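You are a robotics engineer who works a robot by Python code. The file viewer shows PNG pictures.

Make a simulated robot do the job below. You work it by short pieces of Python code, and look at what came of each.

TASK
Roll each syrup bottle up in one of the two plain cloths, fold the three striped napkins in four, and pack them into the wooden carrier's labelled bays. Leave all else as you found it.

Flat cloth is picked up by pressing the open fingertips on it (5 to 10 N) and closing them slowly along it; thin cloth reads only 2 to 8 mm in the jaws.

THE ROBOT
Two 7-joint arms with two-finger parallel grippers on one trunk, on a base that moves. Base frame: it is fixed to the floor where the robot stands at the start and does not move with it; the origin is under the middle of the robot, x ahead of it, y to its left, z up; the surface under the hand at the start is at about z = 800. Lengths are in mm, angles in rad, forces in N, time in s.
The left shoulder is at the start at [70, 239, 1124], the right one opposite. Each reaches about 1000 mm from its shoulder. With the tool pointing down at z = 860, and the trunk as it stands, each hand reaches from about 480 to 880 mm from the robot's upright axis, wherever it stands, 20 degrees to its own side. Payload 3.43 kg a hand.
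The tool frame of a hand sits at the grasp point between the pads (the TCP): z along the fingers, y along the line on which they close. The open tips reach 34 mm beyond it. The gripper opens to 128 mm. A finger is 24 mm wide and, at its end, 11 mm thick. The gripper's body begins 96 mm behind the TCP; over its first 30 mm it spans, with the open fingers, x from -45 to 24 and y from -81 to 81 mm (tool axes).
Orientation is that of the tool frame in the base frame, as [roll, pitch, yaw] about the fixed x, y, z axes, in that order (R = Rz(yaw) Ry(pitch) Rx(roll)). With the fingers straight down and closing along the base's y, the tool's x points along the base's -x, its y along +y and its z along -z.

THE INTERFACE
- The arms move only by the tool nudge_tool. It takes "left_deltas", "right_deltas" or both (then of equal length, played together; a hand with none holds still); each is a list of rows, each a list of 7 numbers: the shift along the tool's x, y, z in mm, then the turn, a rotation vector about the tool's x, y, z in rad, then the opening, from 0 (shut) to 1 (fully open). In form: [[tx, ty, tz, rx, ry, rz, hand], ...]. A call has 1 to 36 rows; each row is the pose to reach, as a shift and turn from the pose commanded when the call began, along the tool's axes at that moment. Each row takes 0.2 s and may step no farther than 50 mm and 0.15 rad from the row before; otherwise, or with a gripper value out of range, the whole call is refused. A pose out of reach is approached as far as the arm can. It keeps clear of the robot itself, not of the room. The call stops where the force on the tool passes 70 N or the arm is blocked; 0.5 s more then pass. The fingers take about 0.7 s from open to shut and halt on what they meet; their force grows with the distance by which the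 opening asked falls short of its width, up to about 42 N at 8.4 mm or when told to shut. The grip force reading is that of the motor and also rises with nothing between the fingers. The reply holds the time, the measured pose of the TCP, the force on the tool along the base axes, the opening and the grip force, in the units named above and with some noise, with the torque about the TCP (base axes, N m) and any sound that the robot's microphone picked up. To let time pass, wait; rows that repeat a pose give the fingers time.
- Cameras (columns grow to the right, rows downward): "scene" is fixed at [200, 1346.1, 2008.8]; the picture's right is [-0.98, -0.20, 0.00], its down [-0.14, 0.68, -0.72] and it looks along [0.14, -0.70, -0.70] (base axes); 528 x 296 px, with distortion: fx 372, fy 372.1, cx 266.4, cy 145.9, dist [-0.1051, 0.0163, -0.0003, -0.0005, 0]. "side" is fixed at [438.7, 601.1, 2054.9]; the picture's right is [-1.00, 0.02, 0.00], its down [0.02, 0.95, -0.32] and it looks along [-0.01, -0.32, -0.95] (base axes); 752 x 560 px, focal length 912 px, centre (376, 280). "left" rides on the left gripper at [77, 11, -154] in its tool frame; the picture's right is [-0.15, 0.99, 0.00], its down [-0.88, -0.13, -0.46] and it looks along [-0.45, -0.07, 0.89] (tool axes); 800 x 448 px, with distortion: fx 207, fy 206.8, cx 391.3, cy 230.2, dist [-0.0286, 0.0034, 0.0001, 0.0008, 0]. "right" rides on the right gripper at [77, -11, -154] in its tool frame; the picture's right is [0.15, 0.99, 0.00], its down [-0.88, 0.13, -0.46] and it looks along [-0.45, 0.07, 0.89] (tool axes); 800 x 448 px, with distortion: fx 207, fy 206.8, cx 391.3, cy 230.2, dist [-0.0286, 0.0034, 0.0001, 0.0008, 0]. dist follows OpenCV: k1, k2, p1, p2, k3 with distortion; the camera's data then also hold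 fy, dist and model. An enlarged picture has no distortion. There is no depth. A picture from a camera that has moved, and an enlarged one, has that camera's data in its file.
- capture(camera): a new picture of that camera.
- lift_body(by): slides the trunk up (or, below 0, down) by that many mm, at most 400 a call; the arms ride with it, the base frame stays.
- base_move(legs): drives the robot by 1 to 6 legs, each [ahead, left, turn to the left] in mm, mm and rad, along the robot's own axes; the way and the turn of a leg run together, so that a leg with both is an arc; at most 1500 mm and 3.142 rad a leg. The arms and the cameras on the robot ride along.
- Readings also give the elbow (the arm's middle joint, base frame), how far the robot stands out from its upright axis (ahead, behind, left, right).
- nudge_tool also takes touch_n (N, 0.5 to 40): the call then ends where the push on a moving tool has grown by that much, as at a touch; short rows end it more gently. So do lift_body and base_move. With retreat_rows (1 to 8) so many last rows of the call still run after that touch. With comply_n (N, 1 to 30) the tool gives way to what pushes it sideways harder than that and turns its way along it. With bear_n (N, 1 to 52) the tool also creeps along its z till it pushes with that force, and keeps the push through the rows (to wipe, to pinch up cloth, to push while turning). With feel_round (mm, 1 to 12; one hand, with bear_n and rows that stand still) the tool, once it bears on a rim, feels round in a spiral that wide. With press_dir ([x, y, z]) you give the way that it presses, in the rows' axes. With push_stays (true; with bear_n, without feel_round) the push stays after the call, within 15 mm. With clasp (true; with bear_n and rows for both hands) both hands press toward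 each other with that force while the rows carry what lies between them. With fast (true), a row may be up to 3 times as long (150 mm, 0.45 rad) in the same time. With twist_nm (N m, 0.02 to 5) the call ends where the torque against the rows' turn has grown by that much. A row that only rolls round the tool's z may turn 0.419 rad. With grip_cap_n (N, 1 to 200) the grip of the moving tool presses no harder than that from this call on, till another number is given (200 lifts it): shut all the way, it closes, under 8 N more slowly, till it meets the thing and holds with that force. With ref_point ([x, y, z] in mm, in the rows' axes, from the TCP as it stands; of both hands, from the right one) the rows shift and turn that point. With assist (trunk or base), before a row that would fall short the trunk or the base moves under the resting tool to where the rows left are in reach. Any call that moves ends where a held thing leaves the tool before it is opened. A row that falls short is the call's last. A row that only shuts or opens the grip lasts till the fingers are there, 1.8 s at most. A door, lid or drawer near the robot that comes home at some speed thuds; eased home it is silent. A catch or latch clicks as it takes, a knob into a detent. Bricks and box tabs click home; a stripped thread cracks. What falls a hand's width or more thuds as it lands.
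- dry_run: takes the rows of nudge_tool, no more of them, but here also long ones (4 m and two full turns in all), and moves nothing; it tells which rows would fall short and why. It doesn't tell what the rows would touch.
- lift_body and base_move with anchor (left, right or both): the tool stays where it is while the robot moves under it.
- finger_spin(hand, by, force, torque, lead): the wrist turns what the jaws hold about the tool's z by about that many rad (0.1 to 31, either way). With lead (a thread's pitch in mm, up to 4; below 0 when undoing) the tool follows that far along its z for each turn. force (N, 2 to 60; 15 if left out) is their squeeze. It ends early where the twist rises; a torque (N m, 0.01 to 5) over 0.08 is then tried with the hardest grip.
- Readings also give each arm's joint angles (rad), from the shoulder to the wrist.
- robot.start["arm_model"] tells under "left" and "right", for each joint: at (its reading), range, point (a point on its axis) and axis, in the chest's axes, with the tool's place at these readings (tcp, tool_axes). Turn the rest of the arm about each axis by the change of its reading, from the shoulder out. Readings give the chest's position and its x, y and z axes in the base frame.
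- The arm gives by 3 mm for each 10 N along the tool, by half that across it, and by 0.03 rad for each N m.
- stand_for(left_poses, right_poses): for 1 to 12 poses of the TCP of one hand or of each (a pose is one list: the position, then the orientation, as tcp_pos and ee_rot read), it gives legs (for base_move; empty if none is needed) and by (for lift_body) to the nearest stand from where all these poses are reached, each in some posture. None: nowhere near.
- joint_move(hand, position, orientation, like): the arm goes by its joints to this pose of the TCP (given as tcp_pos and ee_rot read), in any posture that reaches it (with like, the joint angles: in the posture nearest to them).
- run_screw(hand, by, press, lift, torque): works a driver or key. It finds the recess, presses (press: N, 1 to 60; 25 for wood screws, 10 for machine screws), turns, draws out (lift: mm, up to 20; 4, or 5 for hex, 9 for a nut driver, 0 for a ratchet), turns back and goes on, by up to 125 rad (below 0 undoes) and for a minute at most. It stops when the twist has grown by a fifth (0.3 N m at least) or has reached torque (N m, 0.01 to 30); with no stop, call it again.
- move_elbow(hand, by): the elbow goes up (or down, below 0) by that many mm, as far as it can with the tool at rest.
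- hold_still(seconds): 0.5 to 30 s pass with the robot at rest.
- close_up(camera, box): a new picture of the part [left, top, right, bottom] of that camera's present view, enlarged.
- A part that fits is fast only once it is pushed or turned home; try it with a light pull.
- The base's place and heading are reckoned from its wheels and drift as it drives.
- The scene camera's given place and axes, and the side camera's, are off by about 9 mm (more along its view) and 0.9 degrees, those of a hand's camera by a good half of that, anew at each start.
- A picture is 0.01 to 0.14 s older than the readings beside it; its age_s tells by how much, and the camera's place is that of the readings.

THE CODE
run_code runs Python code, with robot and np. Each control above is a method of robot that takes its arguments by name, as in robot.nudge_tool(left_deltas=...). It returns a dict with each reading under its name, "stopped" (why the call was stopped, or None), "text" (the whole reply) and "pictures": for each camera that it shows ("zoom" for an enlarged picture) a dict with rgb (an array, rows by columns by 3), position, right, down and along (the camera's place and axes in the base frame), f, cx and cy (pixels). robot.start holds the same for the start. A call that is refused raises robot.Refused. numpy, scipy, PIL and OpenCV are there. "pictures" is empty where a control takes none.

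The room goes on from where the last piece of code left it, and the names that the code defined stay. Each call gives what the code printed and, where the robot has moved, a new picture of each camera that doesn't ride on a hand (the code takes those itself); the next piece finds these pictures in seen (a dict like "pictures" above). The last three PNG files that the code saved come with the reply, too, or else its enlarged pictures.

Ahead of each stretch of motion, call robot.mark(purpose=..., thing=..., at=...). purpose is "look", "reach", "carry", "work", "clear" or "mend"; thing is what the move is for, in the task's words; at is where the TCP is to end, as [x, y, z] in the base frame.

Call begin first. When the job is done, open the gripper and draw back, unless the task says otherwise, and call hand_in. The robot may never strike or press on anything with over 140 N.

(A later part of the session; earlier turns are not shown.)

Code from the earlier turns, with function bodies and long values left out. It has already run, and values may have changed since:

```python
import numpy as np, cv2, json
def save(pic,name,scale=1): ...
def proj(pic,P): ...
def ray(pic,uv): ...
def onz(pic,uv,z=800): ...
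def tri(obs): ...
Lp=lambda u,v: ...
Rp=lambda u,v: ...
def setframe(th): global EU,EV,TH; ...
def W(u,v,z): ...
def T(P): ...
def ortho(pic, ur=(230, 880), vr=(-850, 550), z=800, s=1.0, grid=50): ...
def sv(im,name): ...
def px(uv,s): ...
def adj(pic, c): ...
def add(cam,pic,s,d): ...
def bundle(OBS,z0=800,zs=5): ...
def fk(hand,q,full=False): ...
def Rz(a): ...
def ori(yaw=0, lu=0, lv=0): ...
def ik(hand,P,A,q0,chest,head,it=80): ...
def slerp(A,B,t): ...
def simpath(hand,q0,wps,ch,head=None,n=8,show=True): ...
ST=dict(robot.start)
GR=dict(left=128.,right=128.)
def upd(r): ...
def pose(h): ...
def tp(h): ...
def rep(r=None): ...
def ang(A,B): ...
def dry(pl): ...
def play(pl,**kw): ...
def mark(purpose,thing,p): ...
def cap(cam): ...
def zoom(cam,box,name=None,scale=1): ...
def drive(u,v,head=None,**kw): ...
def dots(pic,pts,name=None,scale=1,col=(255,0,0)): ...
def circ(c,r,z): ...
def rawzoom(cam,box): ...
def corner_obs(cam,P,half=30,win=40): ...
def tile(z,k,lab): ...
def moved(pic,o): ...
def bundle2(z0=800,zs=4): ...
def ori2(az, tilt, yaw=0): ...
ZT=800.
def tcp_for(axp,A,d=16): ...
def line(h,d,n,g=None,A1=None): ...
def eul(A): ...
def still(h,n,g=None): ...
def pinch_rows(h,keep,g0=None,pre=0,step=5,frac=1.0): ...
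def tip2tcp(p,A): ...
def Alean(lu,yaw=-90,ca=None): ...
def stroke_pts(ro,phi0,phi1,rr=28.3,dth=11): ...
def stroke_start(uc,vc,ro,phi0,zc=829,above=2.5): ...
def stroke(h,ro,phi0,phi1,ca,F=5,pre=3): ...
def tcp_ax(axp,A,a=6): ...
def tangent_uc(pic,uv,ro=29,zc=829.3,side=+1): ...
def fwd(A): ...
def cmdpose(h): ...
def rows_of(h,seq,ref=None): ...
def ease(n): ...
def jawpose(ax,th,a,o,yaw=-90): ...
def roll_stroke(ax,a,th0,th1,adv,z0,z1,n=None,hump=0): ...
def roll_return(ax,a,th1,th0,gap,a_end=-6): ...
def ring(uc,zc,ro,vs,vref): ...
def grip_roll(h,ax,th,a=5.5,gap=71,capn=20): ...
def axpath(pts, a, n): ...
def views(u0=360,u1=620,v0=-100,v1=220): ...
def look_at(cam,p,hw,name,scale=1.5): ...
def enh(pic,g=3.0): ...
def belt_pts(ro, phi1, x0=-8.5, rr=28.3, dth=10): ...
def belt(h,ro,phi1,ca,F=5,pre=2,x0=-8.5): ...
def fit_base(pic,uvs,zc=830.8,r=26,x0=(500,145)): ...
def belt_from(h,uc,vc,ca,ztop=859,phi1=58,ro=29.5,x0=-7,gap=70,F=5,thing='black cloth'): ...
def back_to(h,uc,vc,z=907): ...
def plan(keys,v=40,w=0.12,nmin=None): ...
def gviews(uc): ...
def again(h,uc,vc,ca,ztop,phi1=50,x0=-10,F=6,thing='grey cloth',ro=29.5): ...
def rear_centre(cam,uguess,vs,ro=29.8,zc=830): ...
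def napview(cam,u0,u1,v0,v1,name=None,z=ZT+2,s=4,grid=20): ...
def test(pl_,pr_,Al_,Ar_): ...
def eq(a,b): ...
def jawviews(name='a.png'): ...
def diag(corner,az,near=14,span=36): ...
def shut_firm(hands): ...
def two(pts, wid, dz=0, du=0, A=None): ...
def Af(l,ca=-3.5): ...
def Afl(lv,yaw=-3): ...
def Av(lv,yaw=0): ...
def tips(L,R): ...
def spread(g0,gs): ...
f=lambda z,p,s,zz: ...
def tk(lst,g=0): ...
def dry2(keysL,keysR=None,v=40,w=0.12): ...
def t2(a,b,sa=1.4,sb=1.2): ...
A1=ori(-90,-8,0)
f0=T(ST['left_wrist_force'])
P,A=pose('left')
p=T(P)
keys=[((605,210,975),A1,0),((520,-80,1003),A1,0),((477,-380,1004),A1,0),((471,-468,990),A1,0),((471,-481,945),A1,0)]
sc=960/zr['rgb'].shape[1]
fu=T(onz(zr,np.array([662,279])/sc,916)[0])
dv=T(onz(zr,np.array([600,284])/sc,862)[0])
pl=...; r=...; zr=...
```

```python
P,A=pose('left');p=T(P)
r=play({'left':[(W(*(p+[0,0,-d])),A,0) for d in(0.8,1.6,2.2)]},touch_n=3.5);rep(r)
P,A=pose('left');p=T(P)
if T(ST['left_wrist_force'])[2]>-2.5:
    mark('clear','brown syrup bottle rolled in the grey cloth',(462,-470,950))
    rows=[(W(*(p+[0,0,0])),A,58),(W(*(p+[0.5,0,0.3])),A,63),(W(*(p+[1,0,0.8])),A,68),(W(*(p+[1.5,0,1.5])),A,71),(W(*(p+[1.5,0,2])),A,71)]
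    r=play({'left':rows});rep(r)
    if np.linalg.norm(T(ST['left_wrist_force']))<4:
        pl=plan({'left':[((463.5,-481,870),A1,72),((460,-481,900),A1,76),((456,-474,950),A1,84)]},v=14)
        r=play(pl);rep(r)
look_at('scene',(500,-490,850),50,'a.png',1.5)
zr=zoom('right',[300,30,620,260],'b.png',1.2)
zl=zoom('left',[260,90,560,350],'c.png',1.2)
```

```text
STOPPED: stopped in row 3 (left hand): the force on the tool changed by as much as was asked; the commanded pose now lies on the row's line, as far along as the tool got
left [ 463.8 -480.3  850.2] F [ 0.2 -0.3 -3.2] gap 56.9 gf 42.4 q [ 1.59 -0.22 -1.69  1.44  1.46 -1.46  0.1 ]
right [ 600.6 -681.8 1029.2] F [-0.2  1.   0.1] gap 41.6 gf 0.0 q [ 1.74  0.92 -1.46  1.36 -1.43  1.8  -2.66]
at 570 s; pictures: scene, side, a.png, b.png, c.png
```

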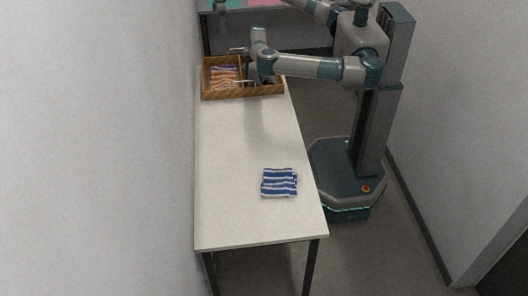

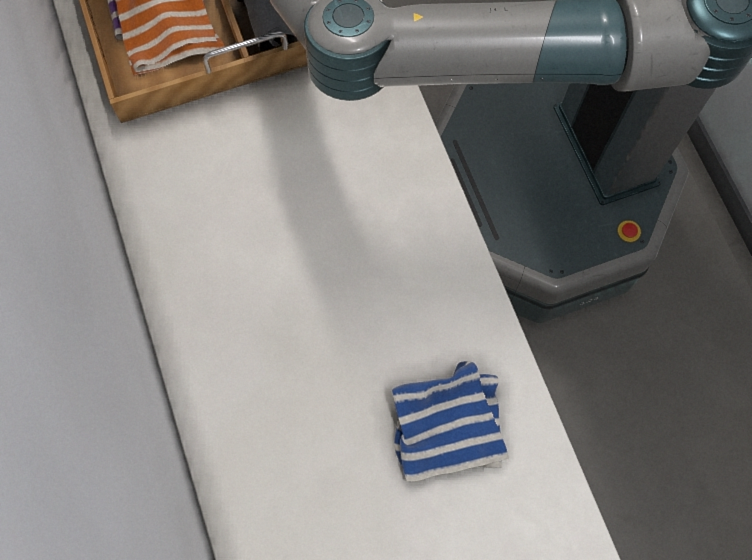

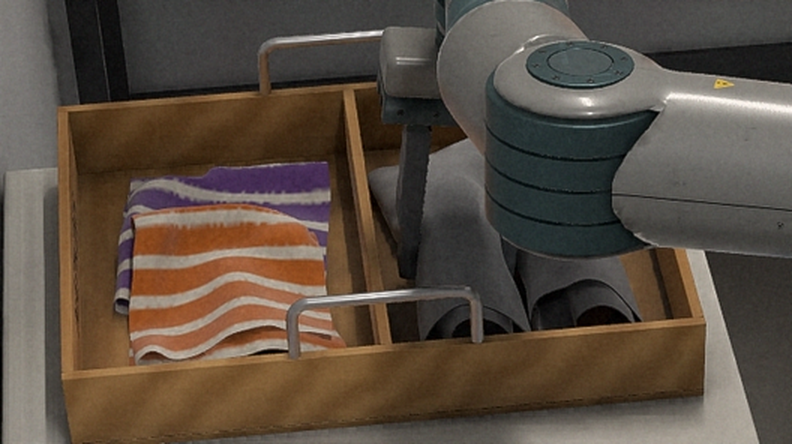

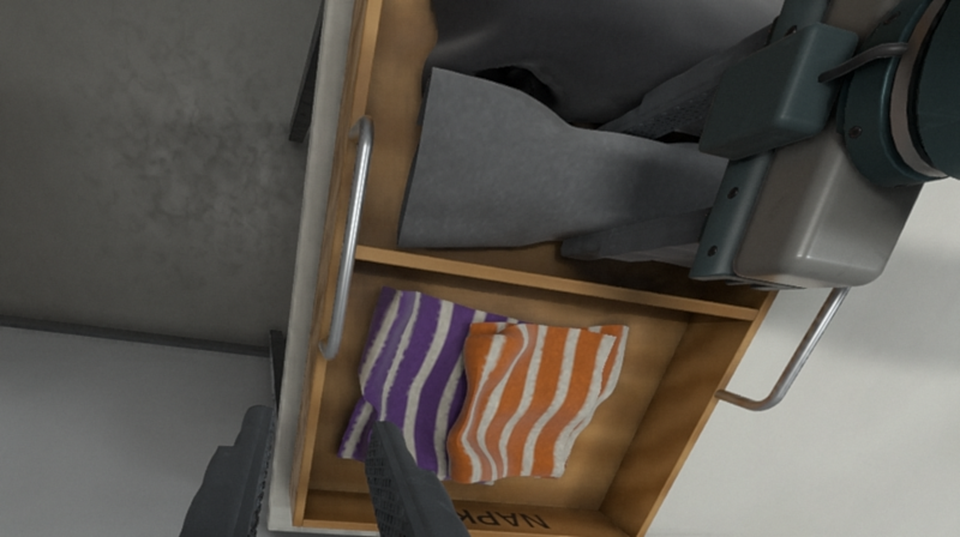

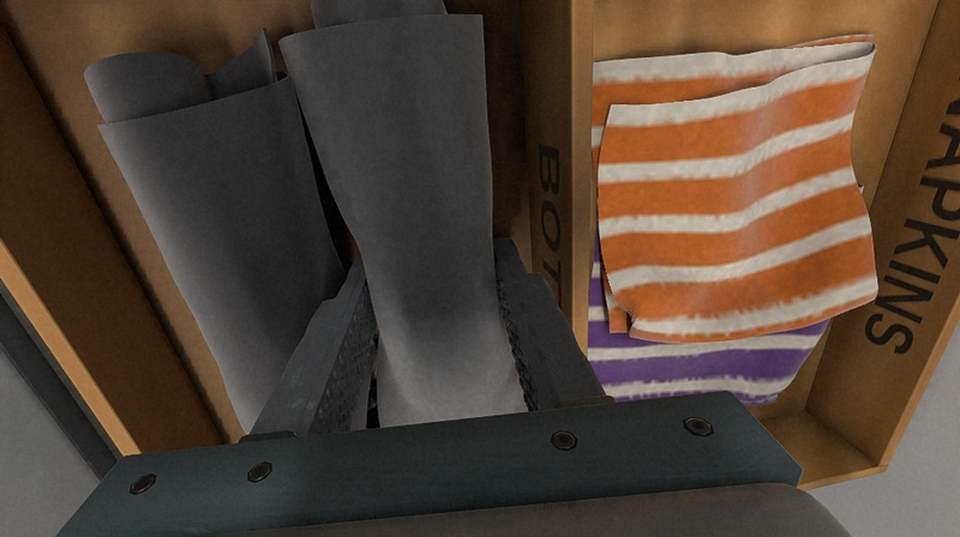

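```python
P,A=pose('left');p=T(P)
mark('clear','brown syrup bottle rolled in the grey cloth',(456,-474,950))
rows=[(W(*(p+[0,0,-0.5])),A,57),(W(*(p+[0.5,0,-0.3])),A,63),(W(*(p+[1,0,0.5])),A,68),(W(*(p+[1.5,0,1.2])),A,71),(W(*(p+[1.5,0,2])),A,71)]
r=play({'left':rows});rep(r)
if np.linalg.norm(T(ST['left_wrist_force']))<4:
    pl=plan({'left':[((463.5,-481,870),A1,72),((460,-481,900),A1,76),((456,-474,950),A1,84)]},v=14)
    r=play(pl);rep(r)
zs=look_at('scene',(520,-490,850),50,'a.png',1.5)
zr=zoom('right',[300,30,620,260],'b.png',1.2)
zl=zoom('left',[260,90,560,350],'c.png',1.2)
```

```text
left [ 465.  -480.1  850.7] F [ 1.2 -0.1  1.1] gap 71.1 gf 0.1 q [ 1.59 -0.22 -1.69  1.44  1.46 -1.46  0.1 ]
right [ 600.4 -681.6 1029.5] F [-0.4  1.1  0. ] gap 41.6 gf 0.1 q [ 1.74  0.92 -1.46  1.36 -1.43  1.8  -2.66]
left [ 455.4 -475.   950.1] F [ 0.1  0.6 -0.5] gap 82.2 gf 0.1 q [ 1.72 -0.2  -1.57  1.47  1.58 -1.57  0.1 ]
right [ 600.4 -681.7 1029.4] F [-0.1  1.5  0.3] gap 41.6 gf 0.0 q [ 1.74  0.92 -1.46  1.36 -1.43  1.8  -2.66]
at 574 s; pictures: scene, side, a.png, b.png, c.png
```

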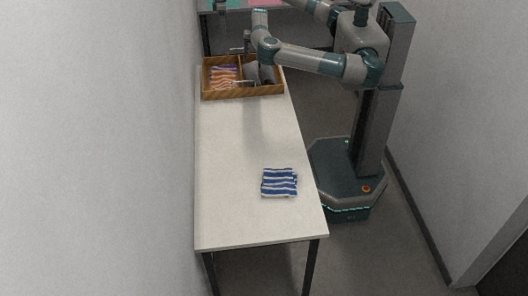

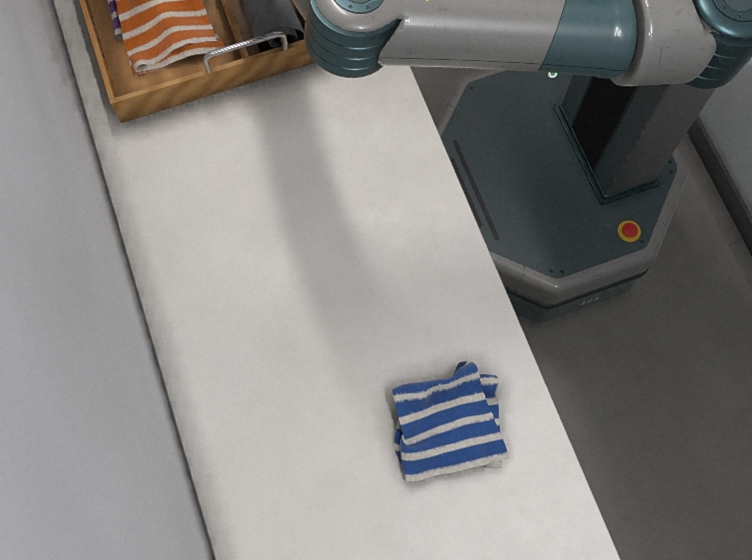

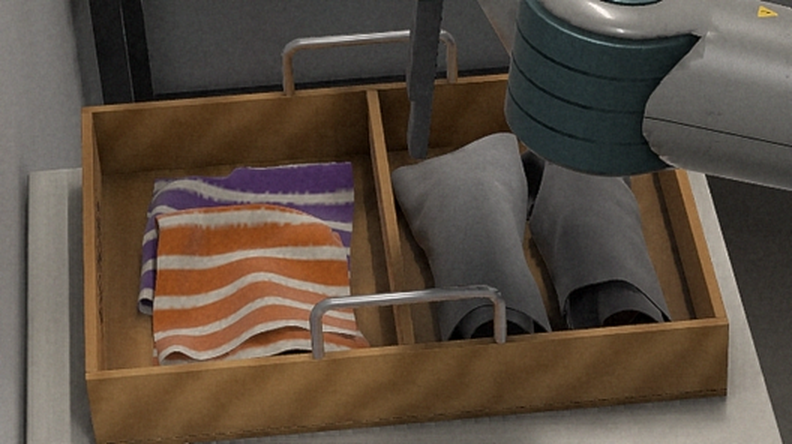

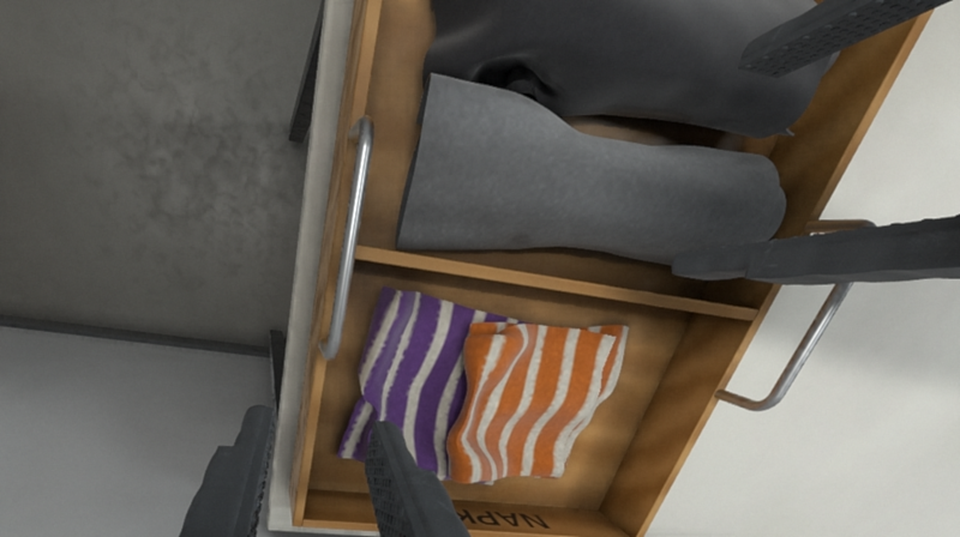

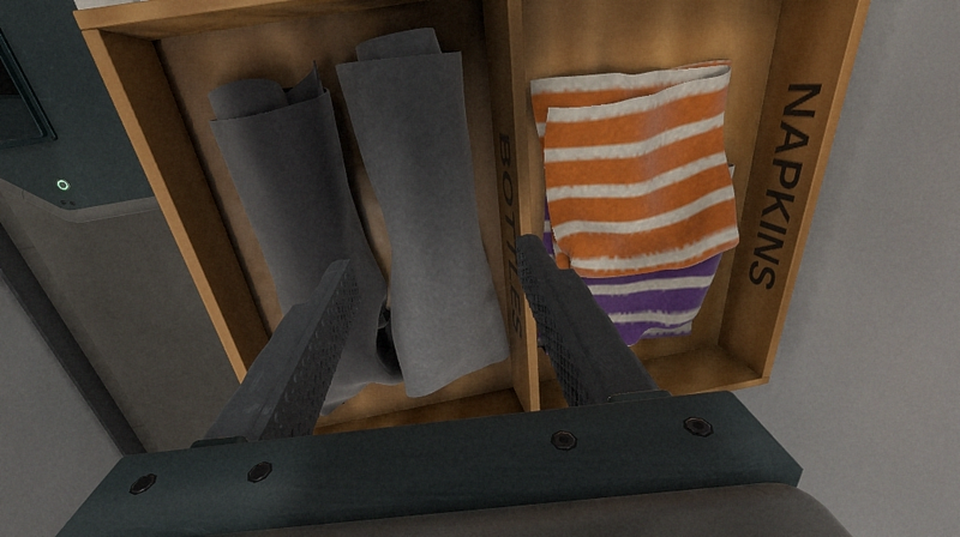

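```python
cl=proj(cap('left'),np.array([W(u,v,830) for u in(530,730) for v in(-370,-650)]));x0,y0=cl.min(0)-8;x1,y1=cl.max(0)+8
zl2=zoom('left',[x0,y0,x1,y1])
cr=proj(cap('right'),np.array([W(u,v,830) for u in(530,730) for v in(-370,-650)]));x0,y0=cr.min(0)-8;x1,y1=cr.max(0)+8
zr2=zoom('right',[x0,y0,x1,y1])
zs2=look_at('scene',(630,-510,830),30,None)
def feat(im):
    im=im.astype(np.float32);s=im.sum(2)+1
    f=np.stack([im[...,2]/s,im[...,1]/s,im[...,0]/s],-1);return cv2.GaussianBlur(f,(0,0),1.0)
Z=np.arange(806,880,2);cost=[]
for z in Z:
    a=feat(ortho(zl2,(535,725),(-650,-370),z,s=1,grid=0));b=feat(ortho(zr2,(535,725),(-650,-370),z,s=1,grid=0));c=feat(ortho(zs2,(535,725),(-650,-370),z,s=1,grid=0))
    def d(a,b):
        a=a-cv2.GaussianBlur(a,(0,0),15);b=b-cv2.GaussianBlur(b,(0,0),15)
        return np.minimum(np.abs(a-b).sum(2),0.15)
    cost.append(cv2.GaussianBlur(d(a,b)+d(a,c)+0.5*d(b,c),(0,0),7))
H=Z[np.argmin(cost,0)]
print('v:   ',list(range(-400,-640,-20)))
for u in range(695,545,-20): print(u,[int(H[725-u,-370-v]) for v in range(-400,-640,-20)])
sv(np.hstack([ortho(zl2,(535,725),(-650,-370),835,s=2,grid=50),ortho(zr2,(535,725),(-650,-370),835,s=2,grid=50)]),'a.png')
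napview('side',330,550,150,370,'b.png',z=815,s=4,grid=20)
look_at('scene',(437,260,810),30,'c.png',1.5)
```

```text
v:    [-400, -420, -440, -460, -480, -500, -520, -540, -560, -580, -600, -620]
695 [836, 826, 812, 812, 878, 878, 878, 878, 868, 868, 864, 816]
675 [838, 814, 810, 810, 878, 874, 854, 878, 878, 878, 860, 818]
655 [838, 812, 810, 810, 814, 822, 826, 844, 846, 878, 868, 860]
635 [816, 818, 818, 818, 862, 826, 828, 846, 844, 842, 818, 820]
615 [820, 828, 826, 826, 826, 828, 828, 844, 842, 838, 816, 806]
595 [820, 824, 824, 850, 854, 826, 840, 840, 844, 830, 816, 850]
575 [818, 820, 816, 844, 866, 828, 838, 826, 828, 830, 816, 852]
555 [814, 808, 808, 808, 810, 806, 806, 824, 878, 868, 818, 850]
at 574 s; pictures: a.png, b.png, c.png
```

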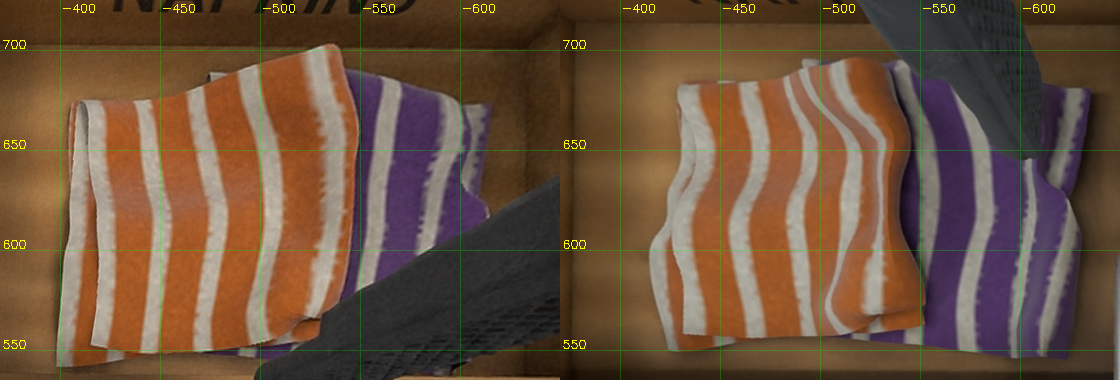

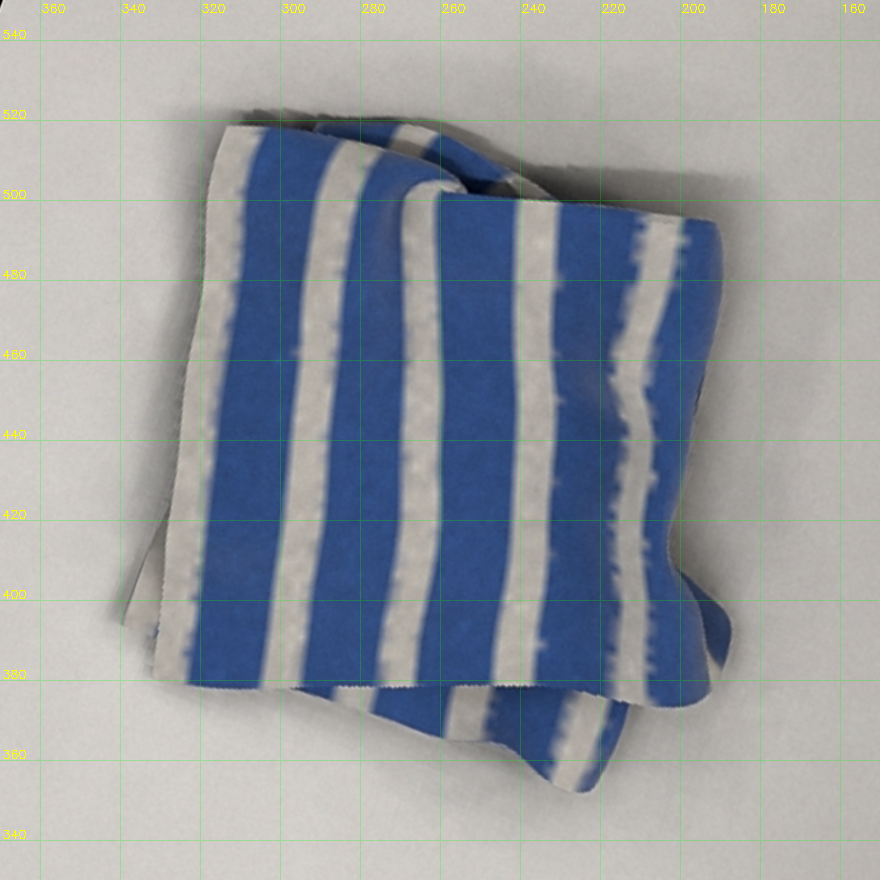

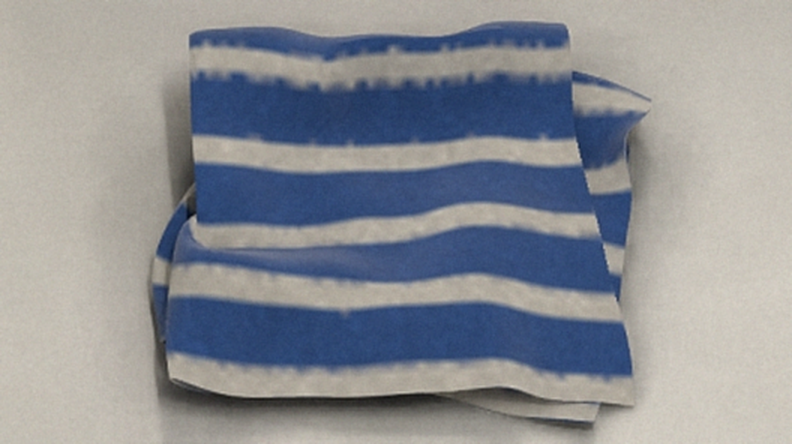

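```python
AB=Av(-1.2,-2)
mark('reach','blue striped napkin',(440,214,837))
keys=[((450,-400,978),ori(-82,-6),78),((440,-100,970),ori(-42,-3),58),((440,150,915),Av(-1,-6),44),((440,200,882),AB,43)]
lay=tk([(442,215,945),(470,120,1010,4),(540,-120,1048,12),(605,-370,1048,20),(628,-490,1020,20),(630,-505,965,20),(630,-490,935,22),(630,-460,903,25),(630,-425,864,28),(630,-400,832,30)],0)
pl=plan({'left':keys},v=40)
d=dry(pl);d2=dry(plan({'left':keys+[((440,214,837),AB,43)]+lay},v=40))
if 'every row' in d['text'] and 'every row' in d2['text']:
    r=play(pl);rep(r)
    zl=zoom('left',[280,110,530,300],'a.png',1.3)
    sv(ortho(zl,(340,540),(150,360),ZT+12,s=4,grid=10),'b.png')
```

```text
19 rows; every row is in reach
49 rows; every row is in reach
left [439.5 199.8 881.2] F [ 0.7 -0.3  0.2] gap 42.2 gf 0.0 q [ 1.6   1.31 -1.62  2.01  1.55 -1.56  0.67]
right [ 600.5 -680.5 1030. ] F [-0.2  1.5  0.3] gap 41.6 gf 0.0 q [ 1.75  0.92 -1.46  1.36 -1.43  1.8  -2.66]
at 579 s; pictures: scene, side, a.png, b.png
```

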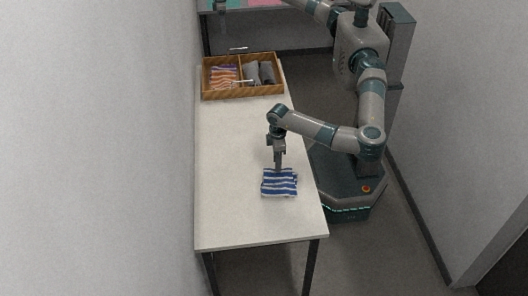

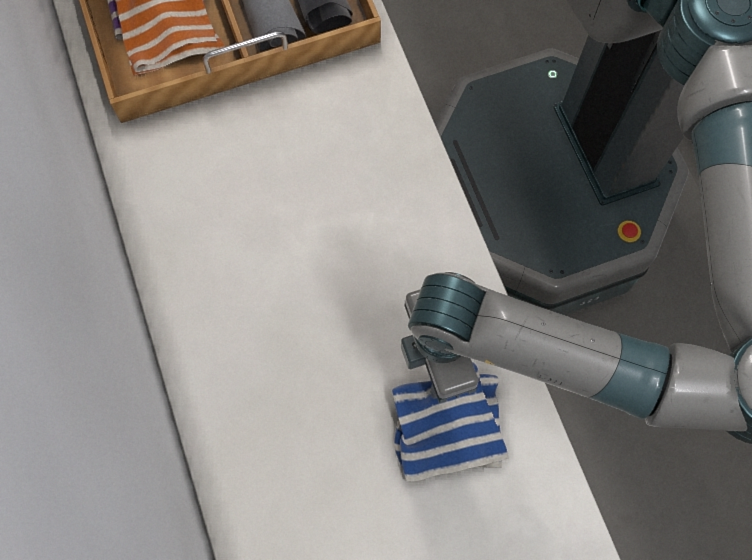

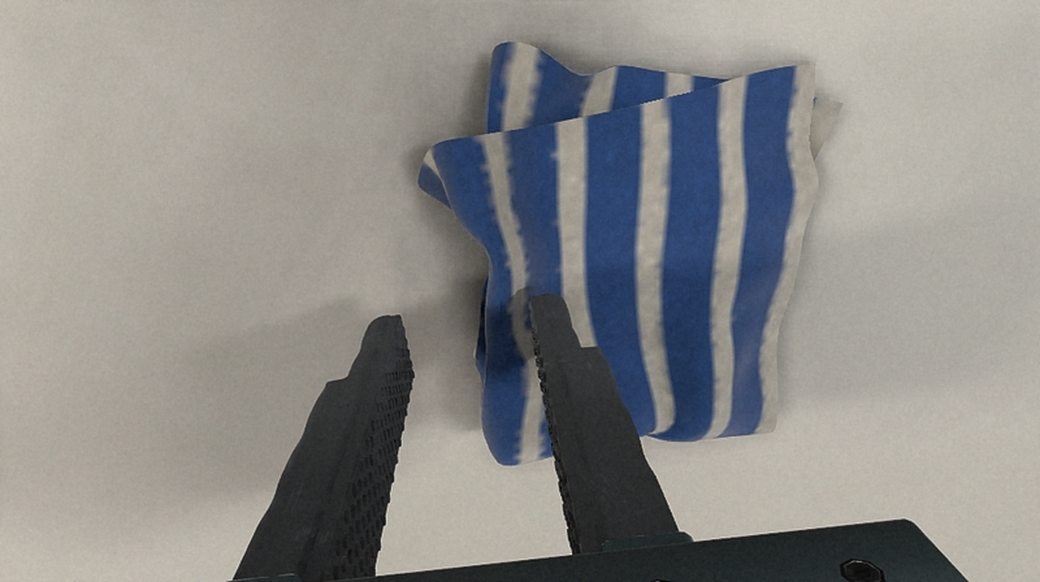

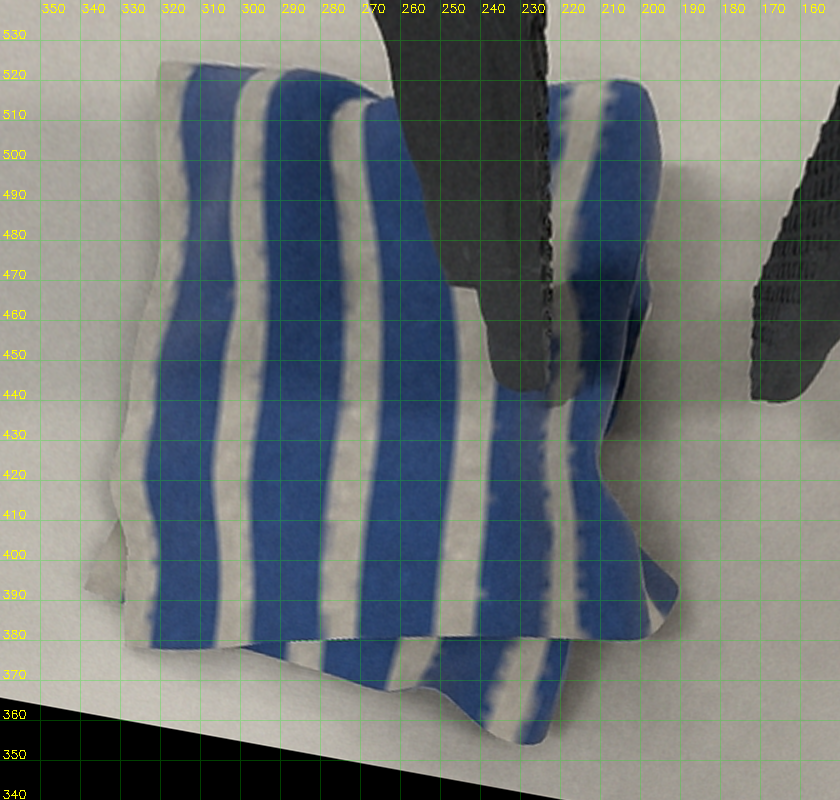

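```python
A=AB
r=play(plan({'left':[((443,214,866),A,47),((443,216,850),A,47),((443,216.5,837.5),A,47)]},v=9));rep(r)
zl=zoom('left',[310,140,480,280],'a.png',1.2)
sg=np.sign(T(A[:,1])[1])
rows=[[0,0,0,0,0,0,47/128]]*3+[[0,float(sg*(47-g)/2),0,0,0,0,g/128] for g in (42,37,32,27,22,18)]
r=upd(robot.nudge_tool(left_deltas=rows,bear_n=4));GR['left']=18;rep(r)
zl=zoom('left',[310,140,480,280],'b.png',1.2)
look_at('side',(440,240,810),70,'c.png',1.2)
```

```text
left [442.8 216.4 838.1] F [ 0.5 -0.2  1.4] gap 45.2 gf 0.1 q [ 1.54  1.31 -1.68  1.96  1.5  -1.47  0.62]
right [ 600.4 -680.5 1030.1] F [-0.5  1.9  0.3] gap 41.6 gf 0.0 q [ 1.74  0.92 -1.46  1.36 -1.43  1.8  -2.66]
left [444.  231.2 836.4] F [ 0.1 -0.6  2.6] gap 17.6 gf 0.1 q [ 1.54  1.32 -1.67  1.93  1.5  -1.46  0.58]
right [ 600.4 -680.6 1030. ] F [-1.   1.8  0.3] gap 41.6 gf 0.0 q [ 1.74  0.92 -1.46  1.36 -1.43  1.8  -2.66]
at 583 s; pictures: scene, side, a.png, b.png, c.png
```

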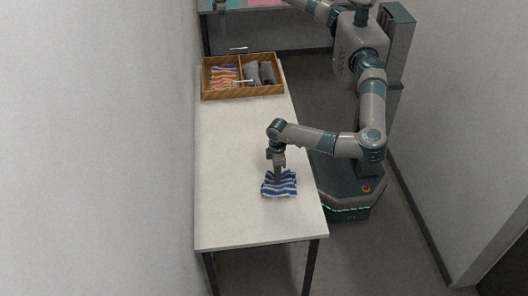

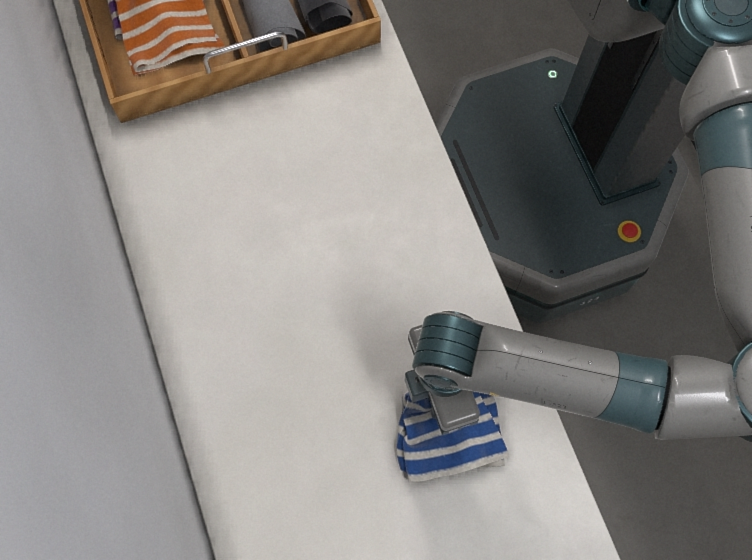

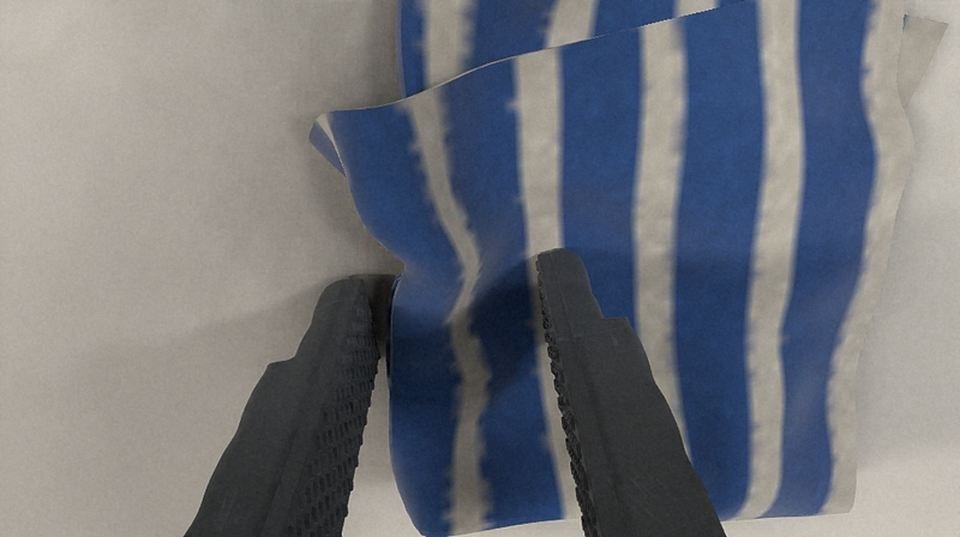

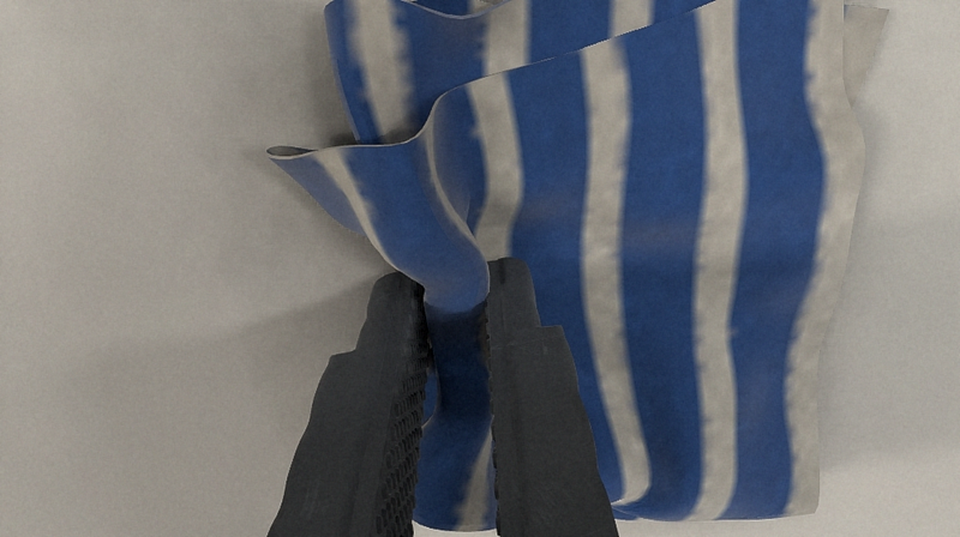

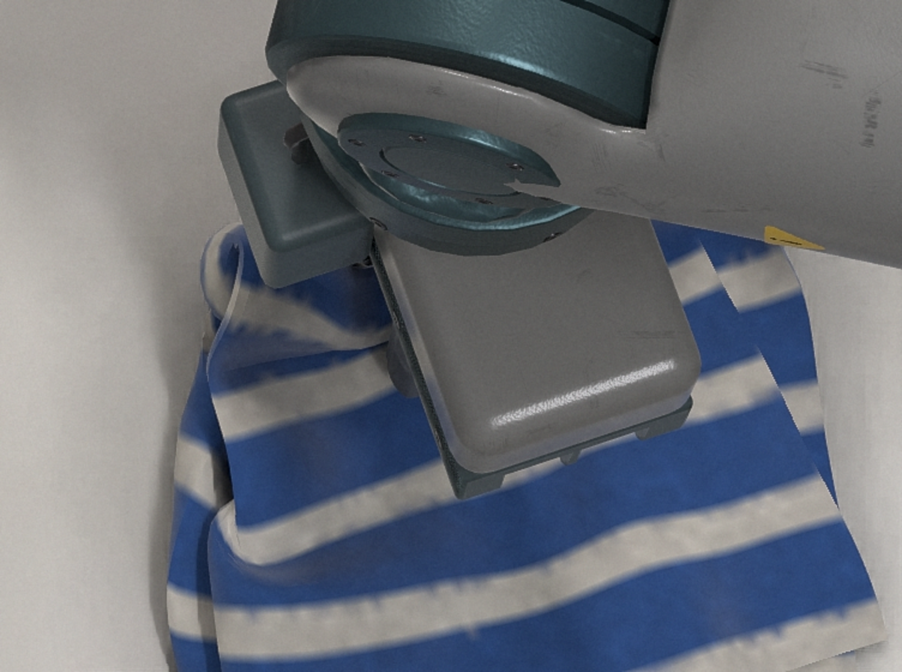

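```python
rows=[[0,float(sg*2.5),0,0,0,0,13/128],[0,float(sg*6),0,0,0,0,0.],[0,float(sg*6),0,0,0,0,0.]]
r=upd(robot.nudge_tool(left_deltas=rows,bear_n=4));GR['left']=0;rep(r)
zl=zoom('left',[310,140,480,280],'a.png',1.2)
mark('carry','blue striped napkin',tuple(tip2tcp((632,-400,830),Av(30))))
r=play(plan({'left':[((444,237,850),A,0),((444,238,885),A,0)]},v=13));rep(r)
zl=zoom('left',[280,110,500,290],'b.png',1.2)
look_at('scene',(440,260,830),32,'c.png',1.5)
```

```text
left [443.9 236.4 836.4] F [-0.  -0.7  3.7] gap 5.4 gf 7.1 q [ 1.53  1.33 -1.67  1.92  1.5  -1.47  0.56]
right [ 600.3 -680.8 1030. ] F [-0.8  1.7  0.3] gap 41.6 gf 0.0 q [ 1.74  0.92 -1.46  1.36 -1.43  1.8  -2.66]
left [443.4 238.6 885.1] F [ 0.5  0.3 -0.5] gap 3.3 gf 41.8 q [ 1.6   1.35 -1.6   1.93  1.56 -1.57  0.55]
right [ 600.4 -680.5 1030.1] F [-1.   1.5  0.3] gap 41.6 gf 0.0 q [ 1.74  0.92 -1.46  1.36 -1.43  1.8  -2.66]
at 585 s; pictures: scene, side, a.png, b.png, c.png
```

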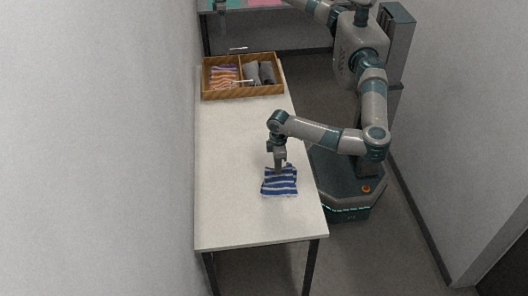

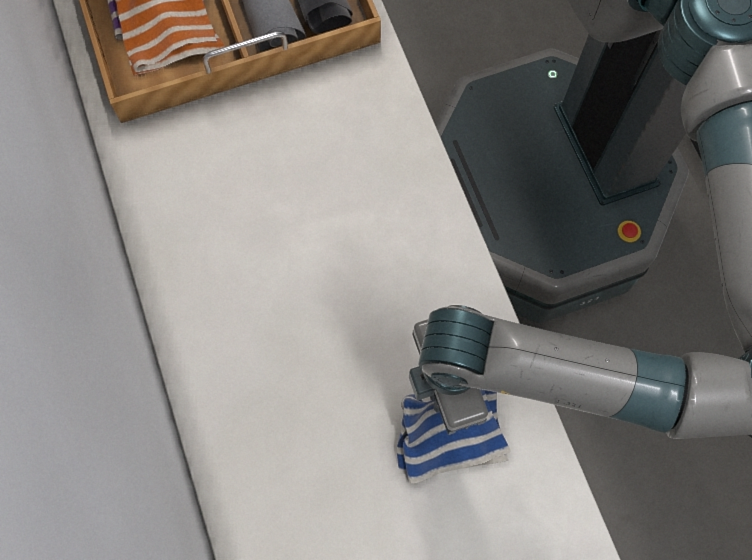

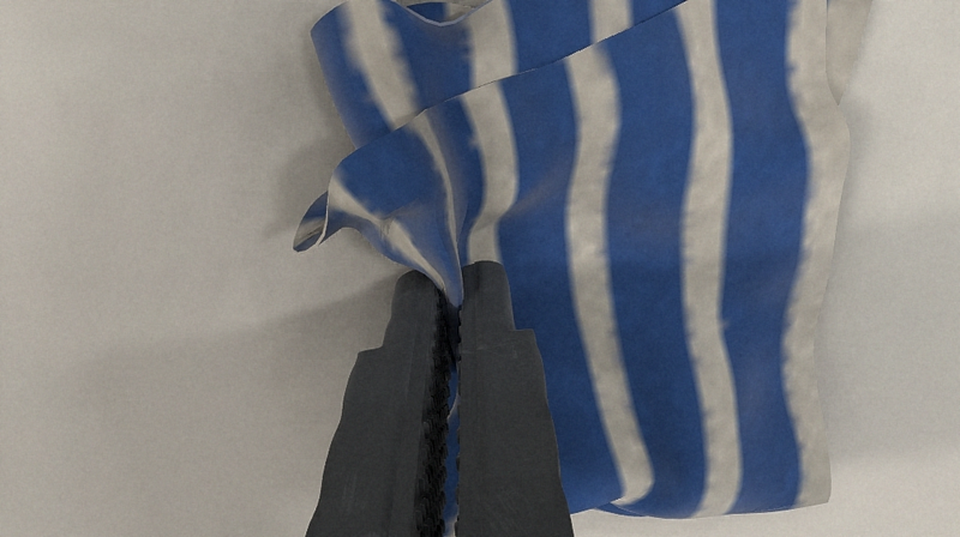

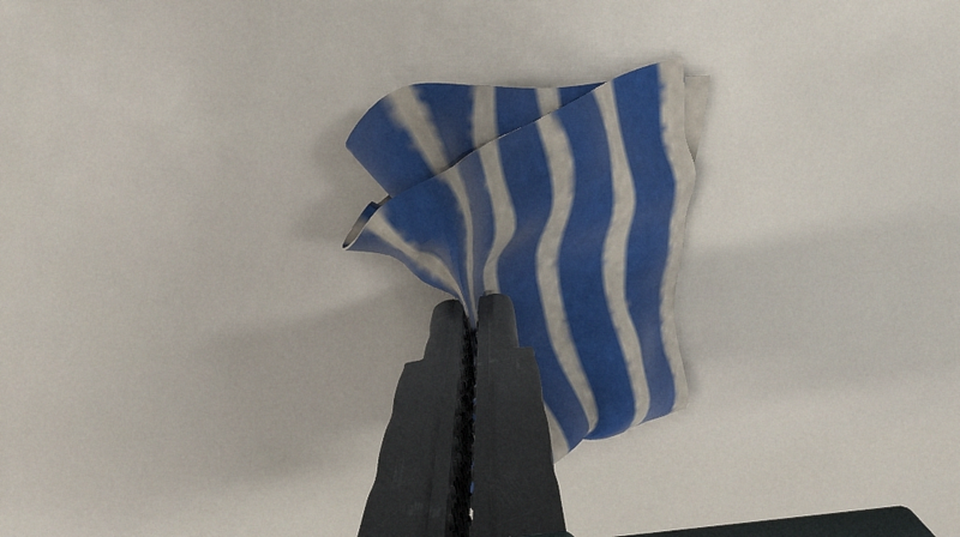

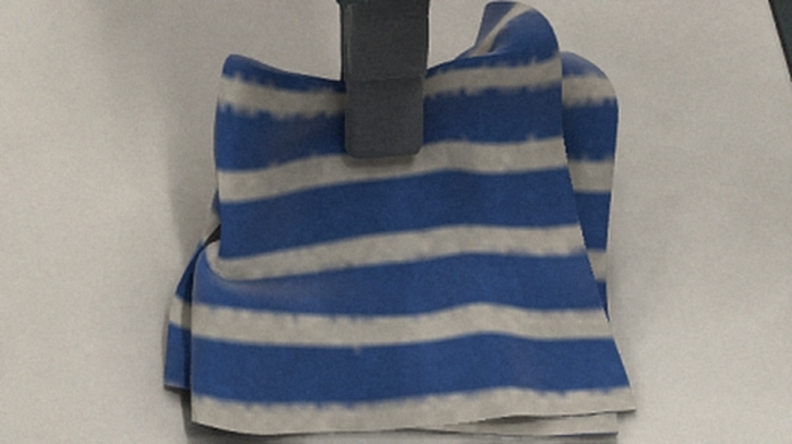

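```python
r=play(plan({'left':[((445,236,925),Av(0,-1),0),((455,205,985),Av(0),0)]},v=16));rep(r)
zl=zoom('left',[280,110,500,290],'b.png',1.2)
zd=look_at('side',(455,205,890),75,'c.png',1.2)
zs=look_at('scene',(455,205,890),36,'a.png',1.4)
```

```text
left [455.3 205.6 984.5] F [ 0.3  0.3 -0.2] gap 3.3 gf 41.7 q [ 1.76  1.26 -1.53  1.91  1.7  -1.76  0.66]
right [ 600.4 -680.5 1030.1] F [-1.   1.5  0.4] gap 41.6 gf 0.0 q [ 1.74  0.92 -1.46  1.36 -1.43  1.8  -2.66]
at 588 s; pictures: scene, side, b.png, c.png, a.png
```

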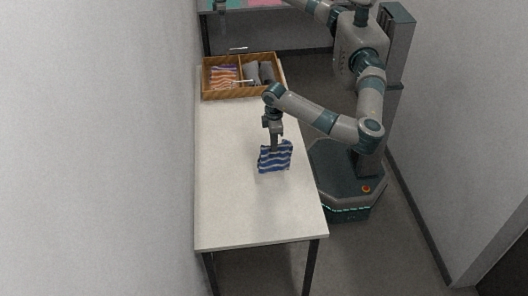

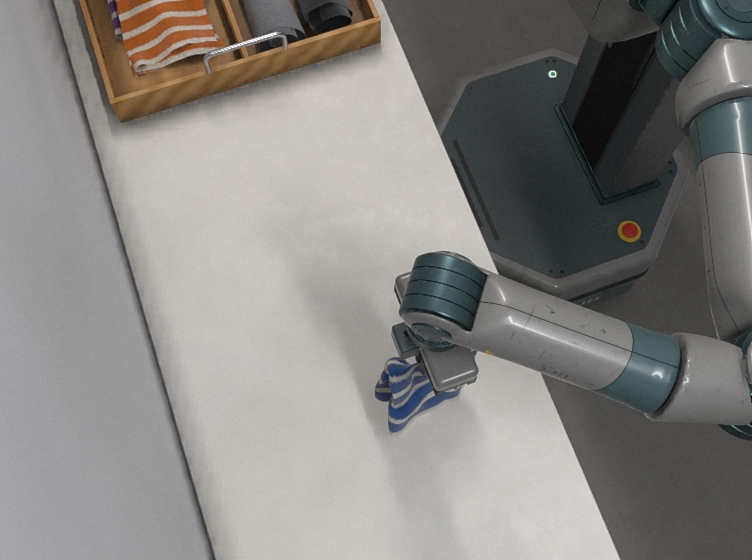

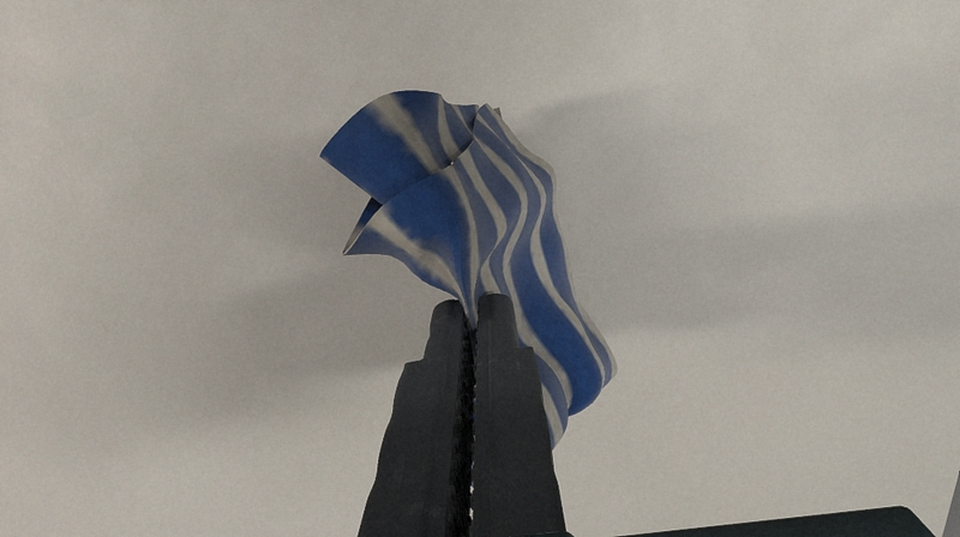

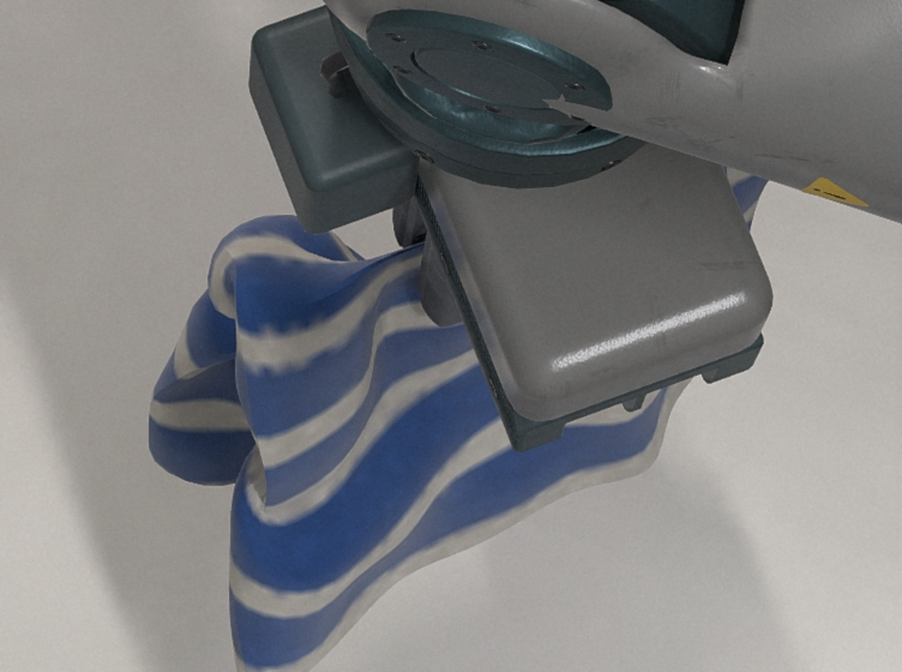

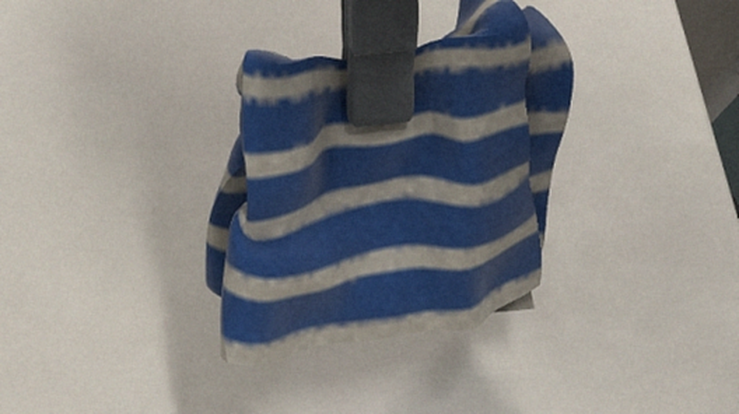

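```python
rep()
zd=look_at('side',(455,215,880),95,'c.png',1.2)
zs=look_at('scene',(455,205,890),36,'a.png',1.4)
zl=zoom('left',[280,110,500,290],'b.png',1.2)
print(zl['rgb'].shape)
```

```text
left [455.3 205.6 984.5] F [ 0.3  0.3 -0.2] gap 3.3 gf 41.7 q [ 1.76  1.26 -1.53  1.91  1.7  -1.76  0.66]
right [ 600.4 -680.5 1030.1] F [-1.   1.5  0.4] gap 41.6 gf 0.0 q [ 1.74  0.92 -1.46  1.36 -1.43  1.8  -2.66]
(448, 800, 3)
at 588 s; pictures: c.png, a.png, b.png
```

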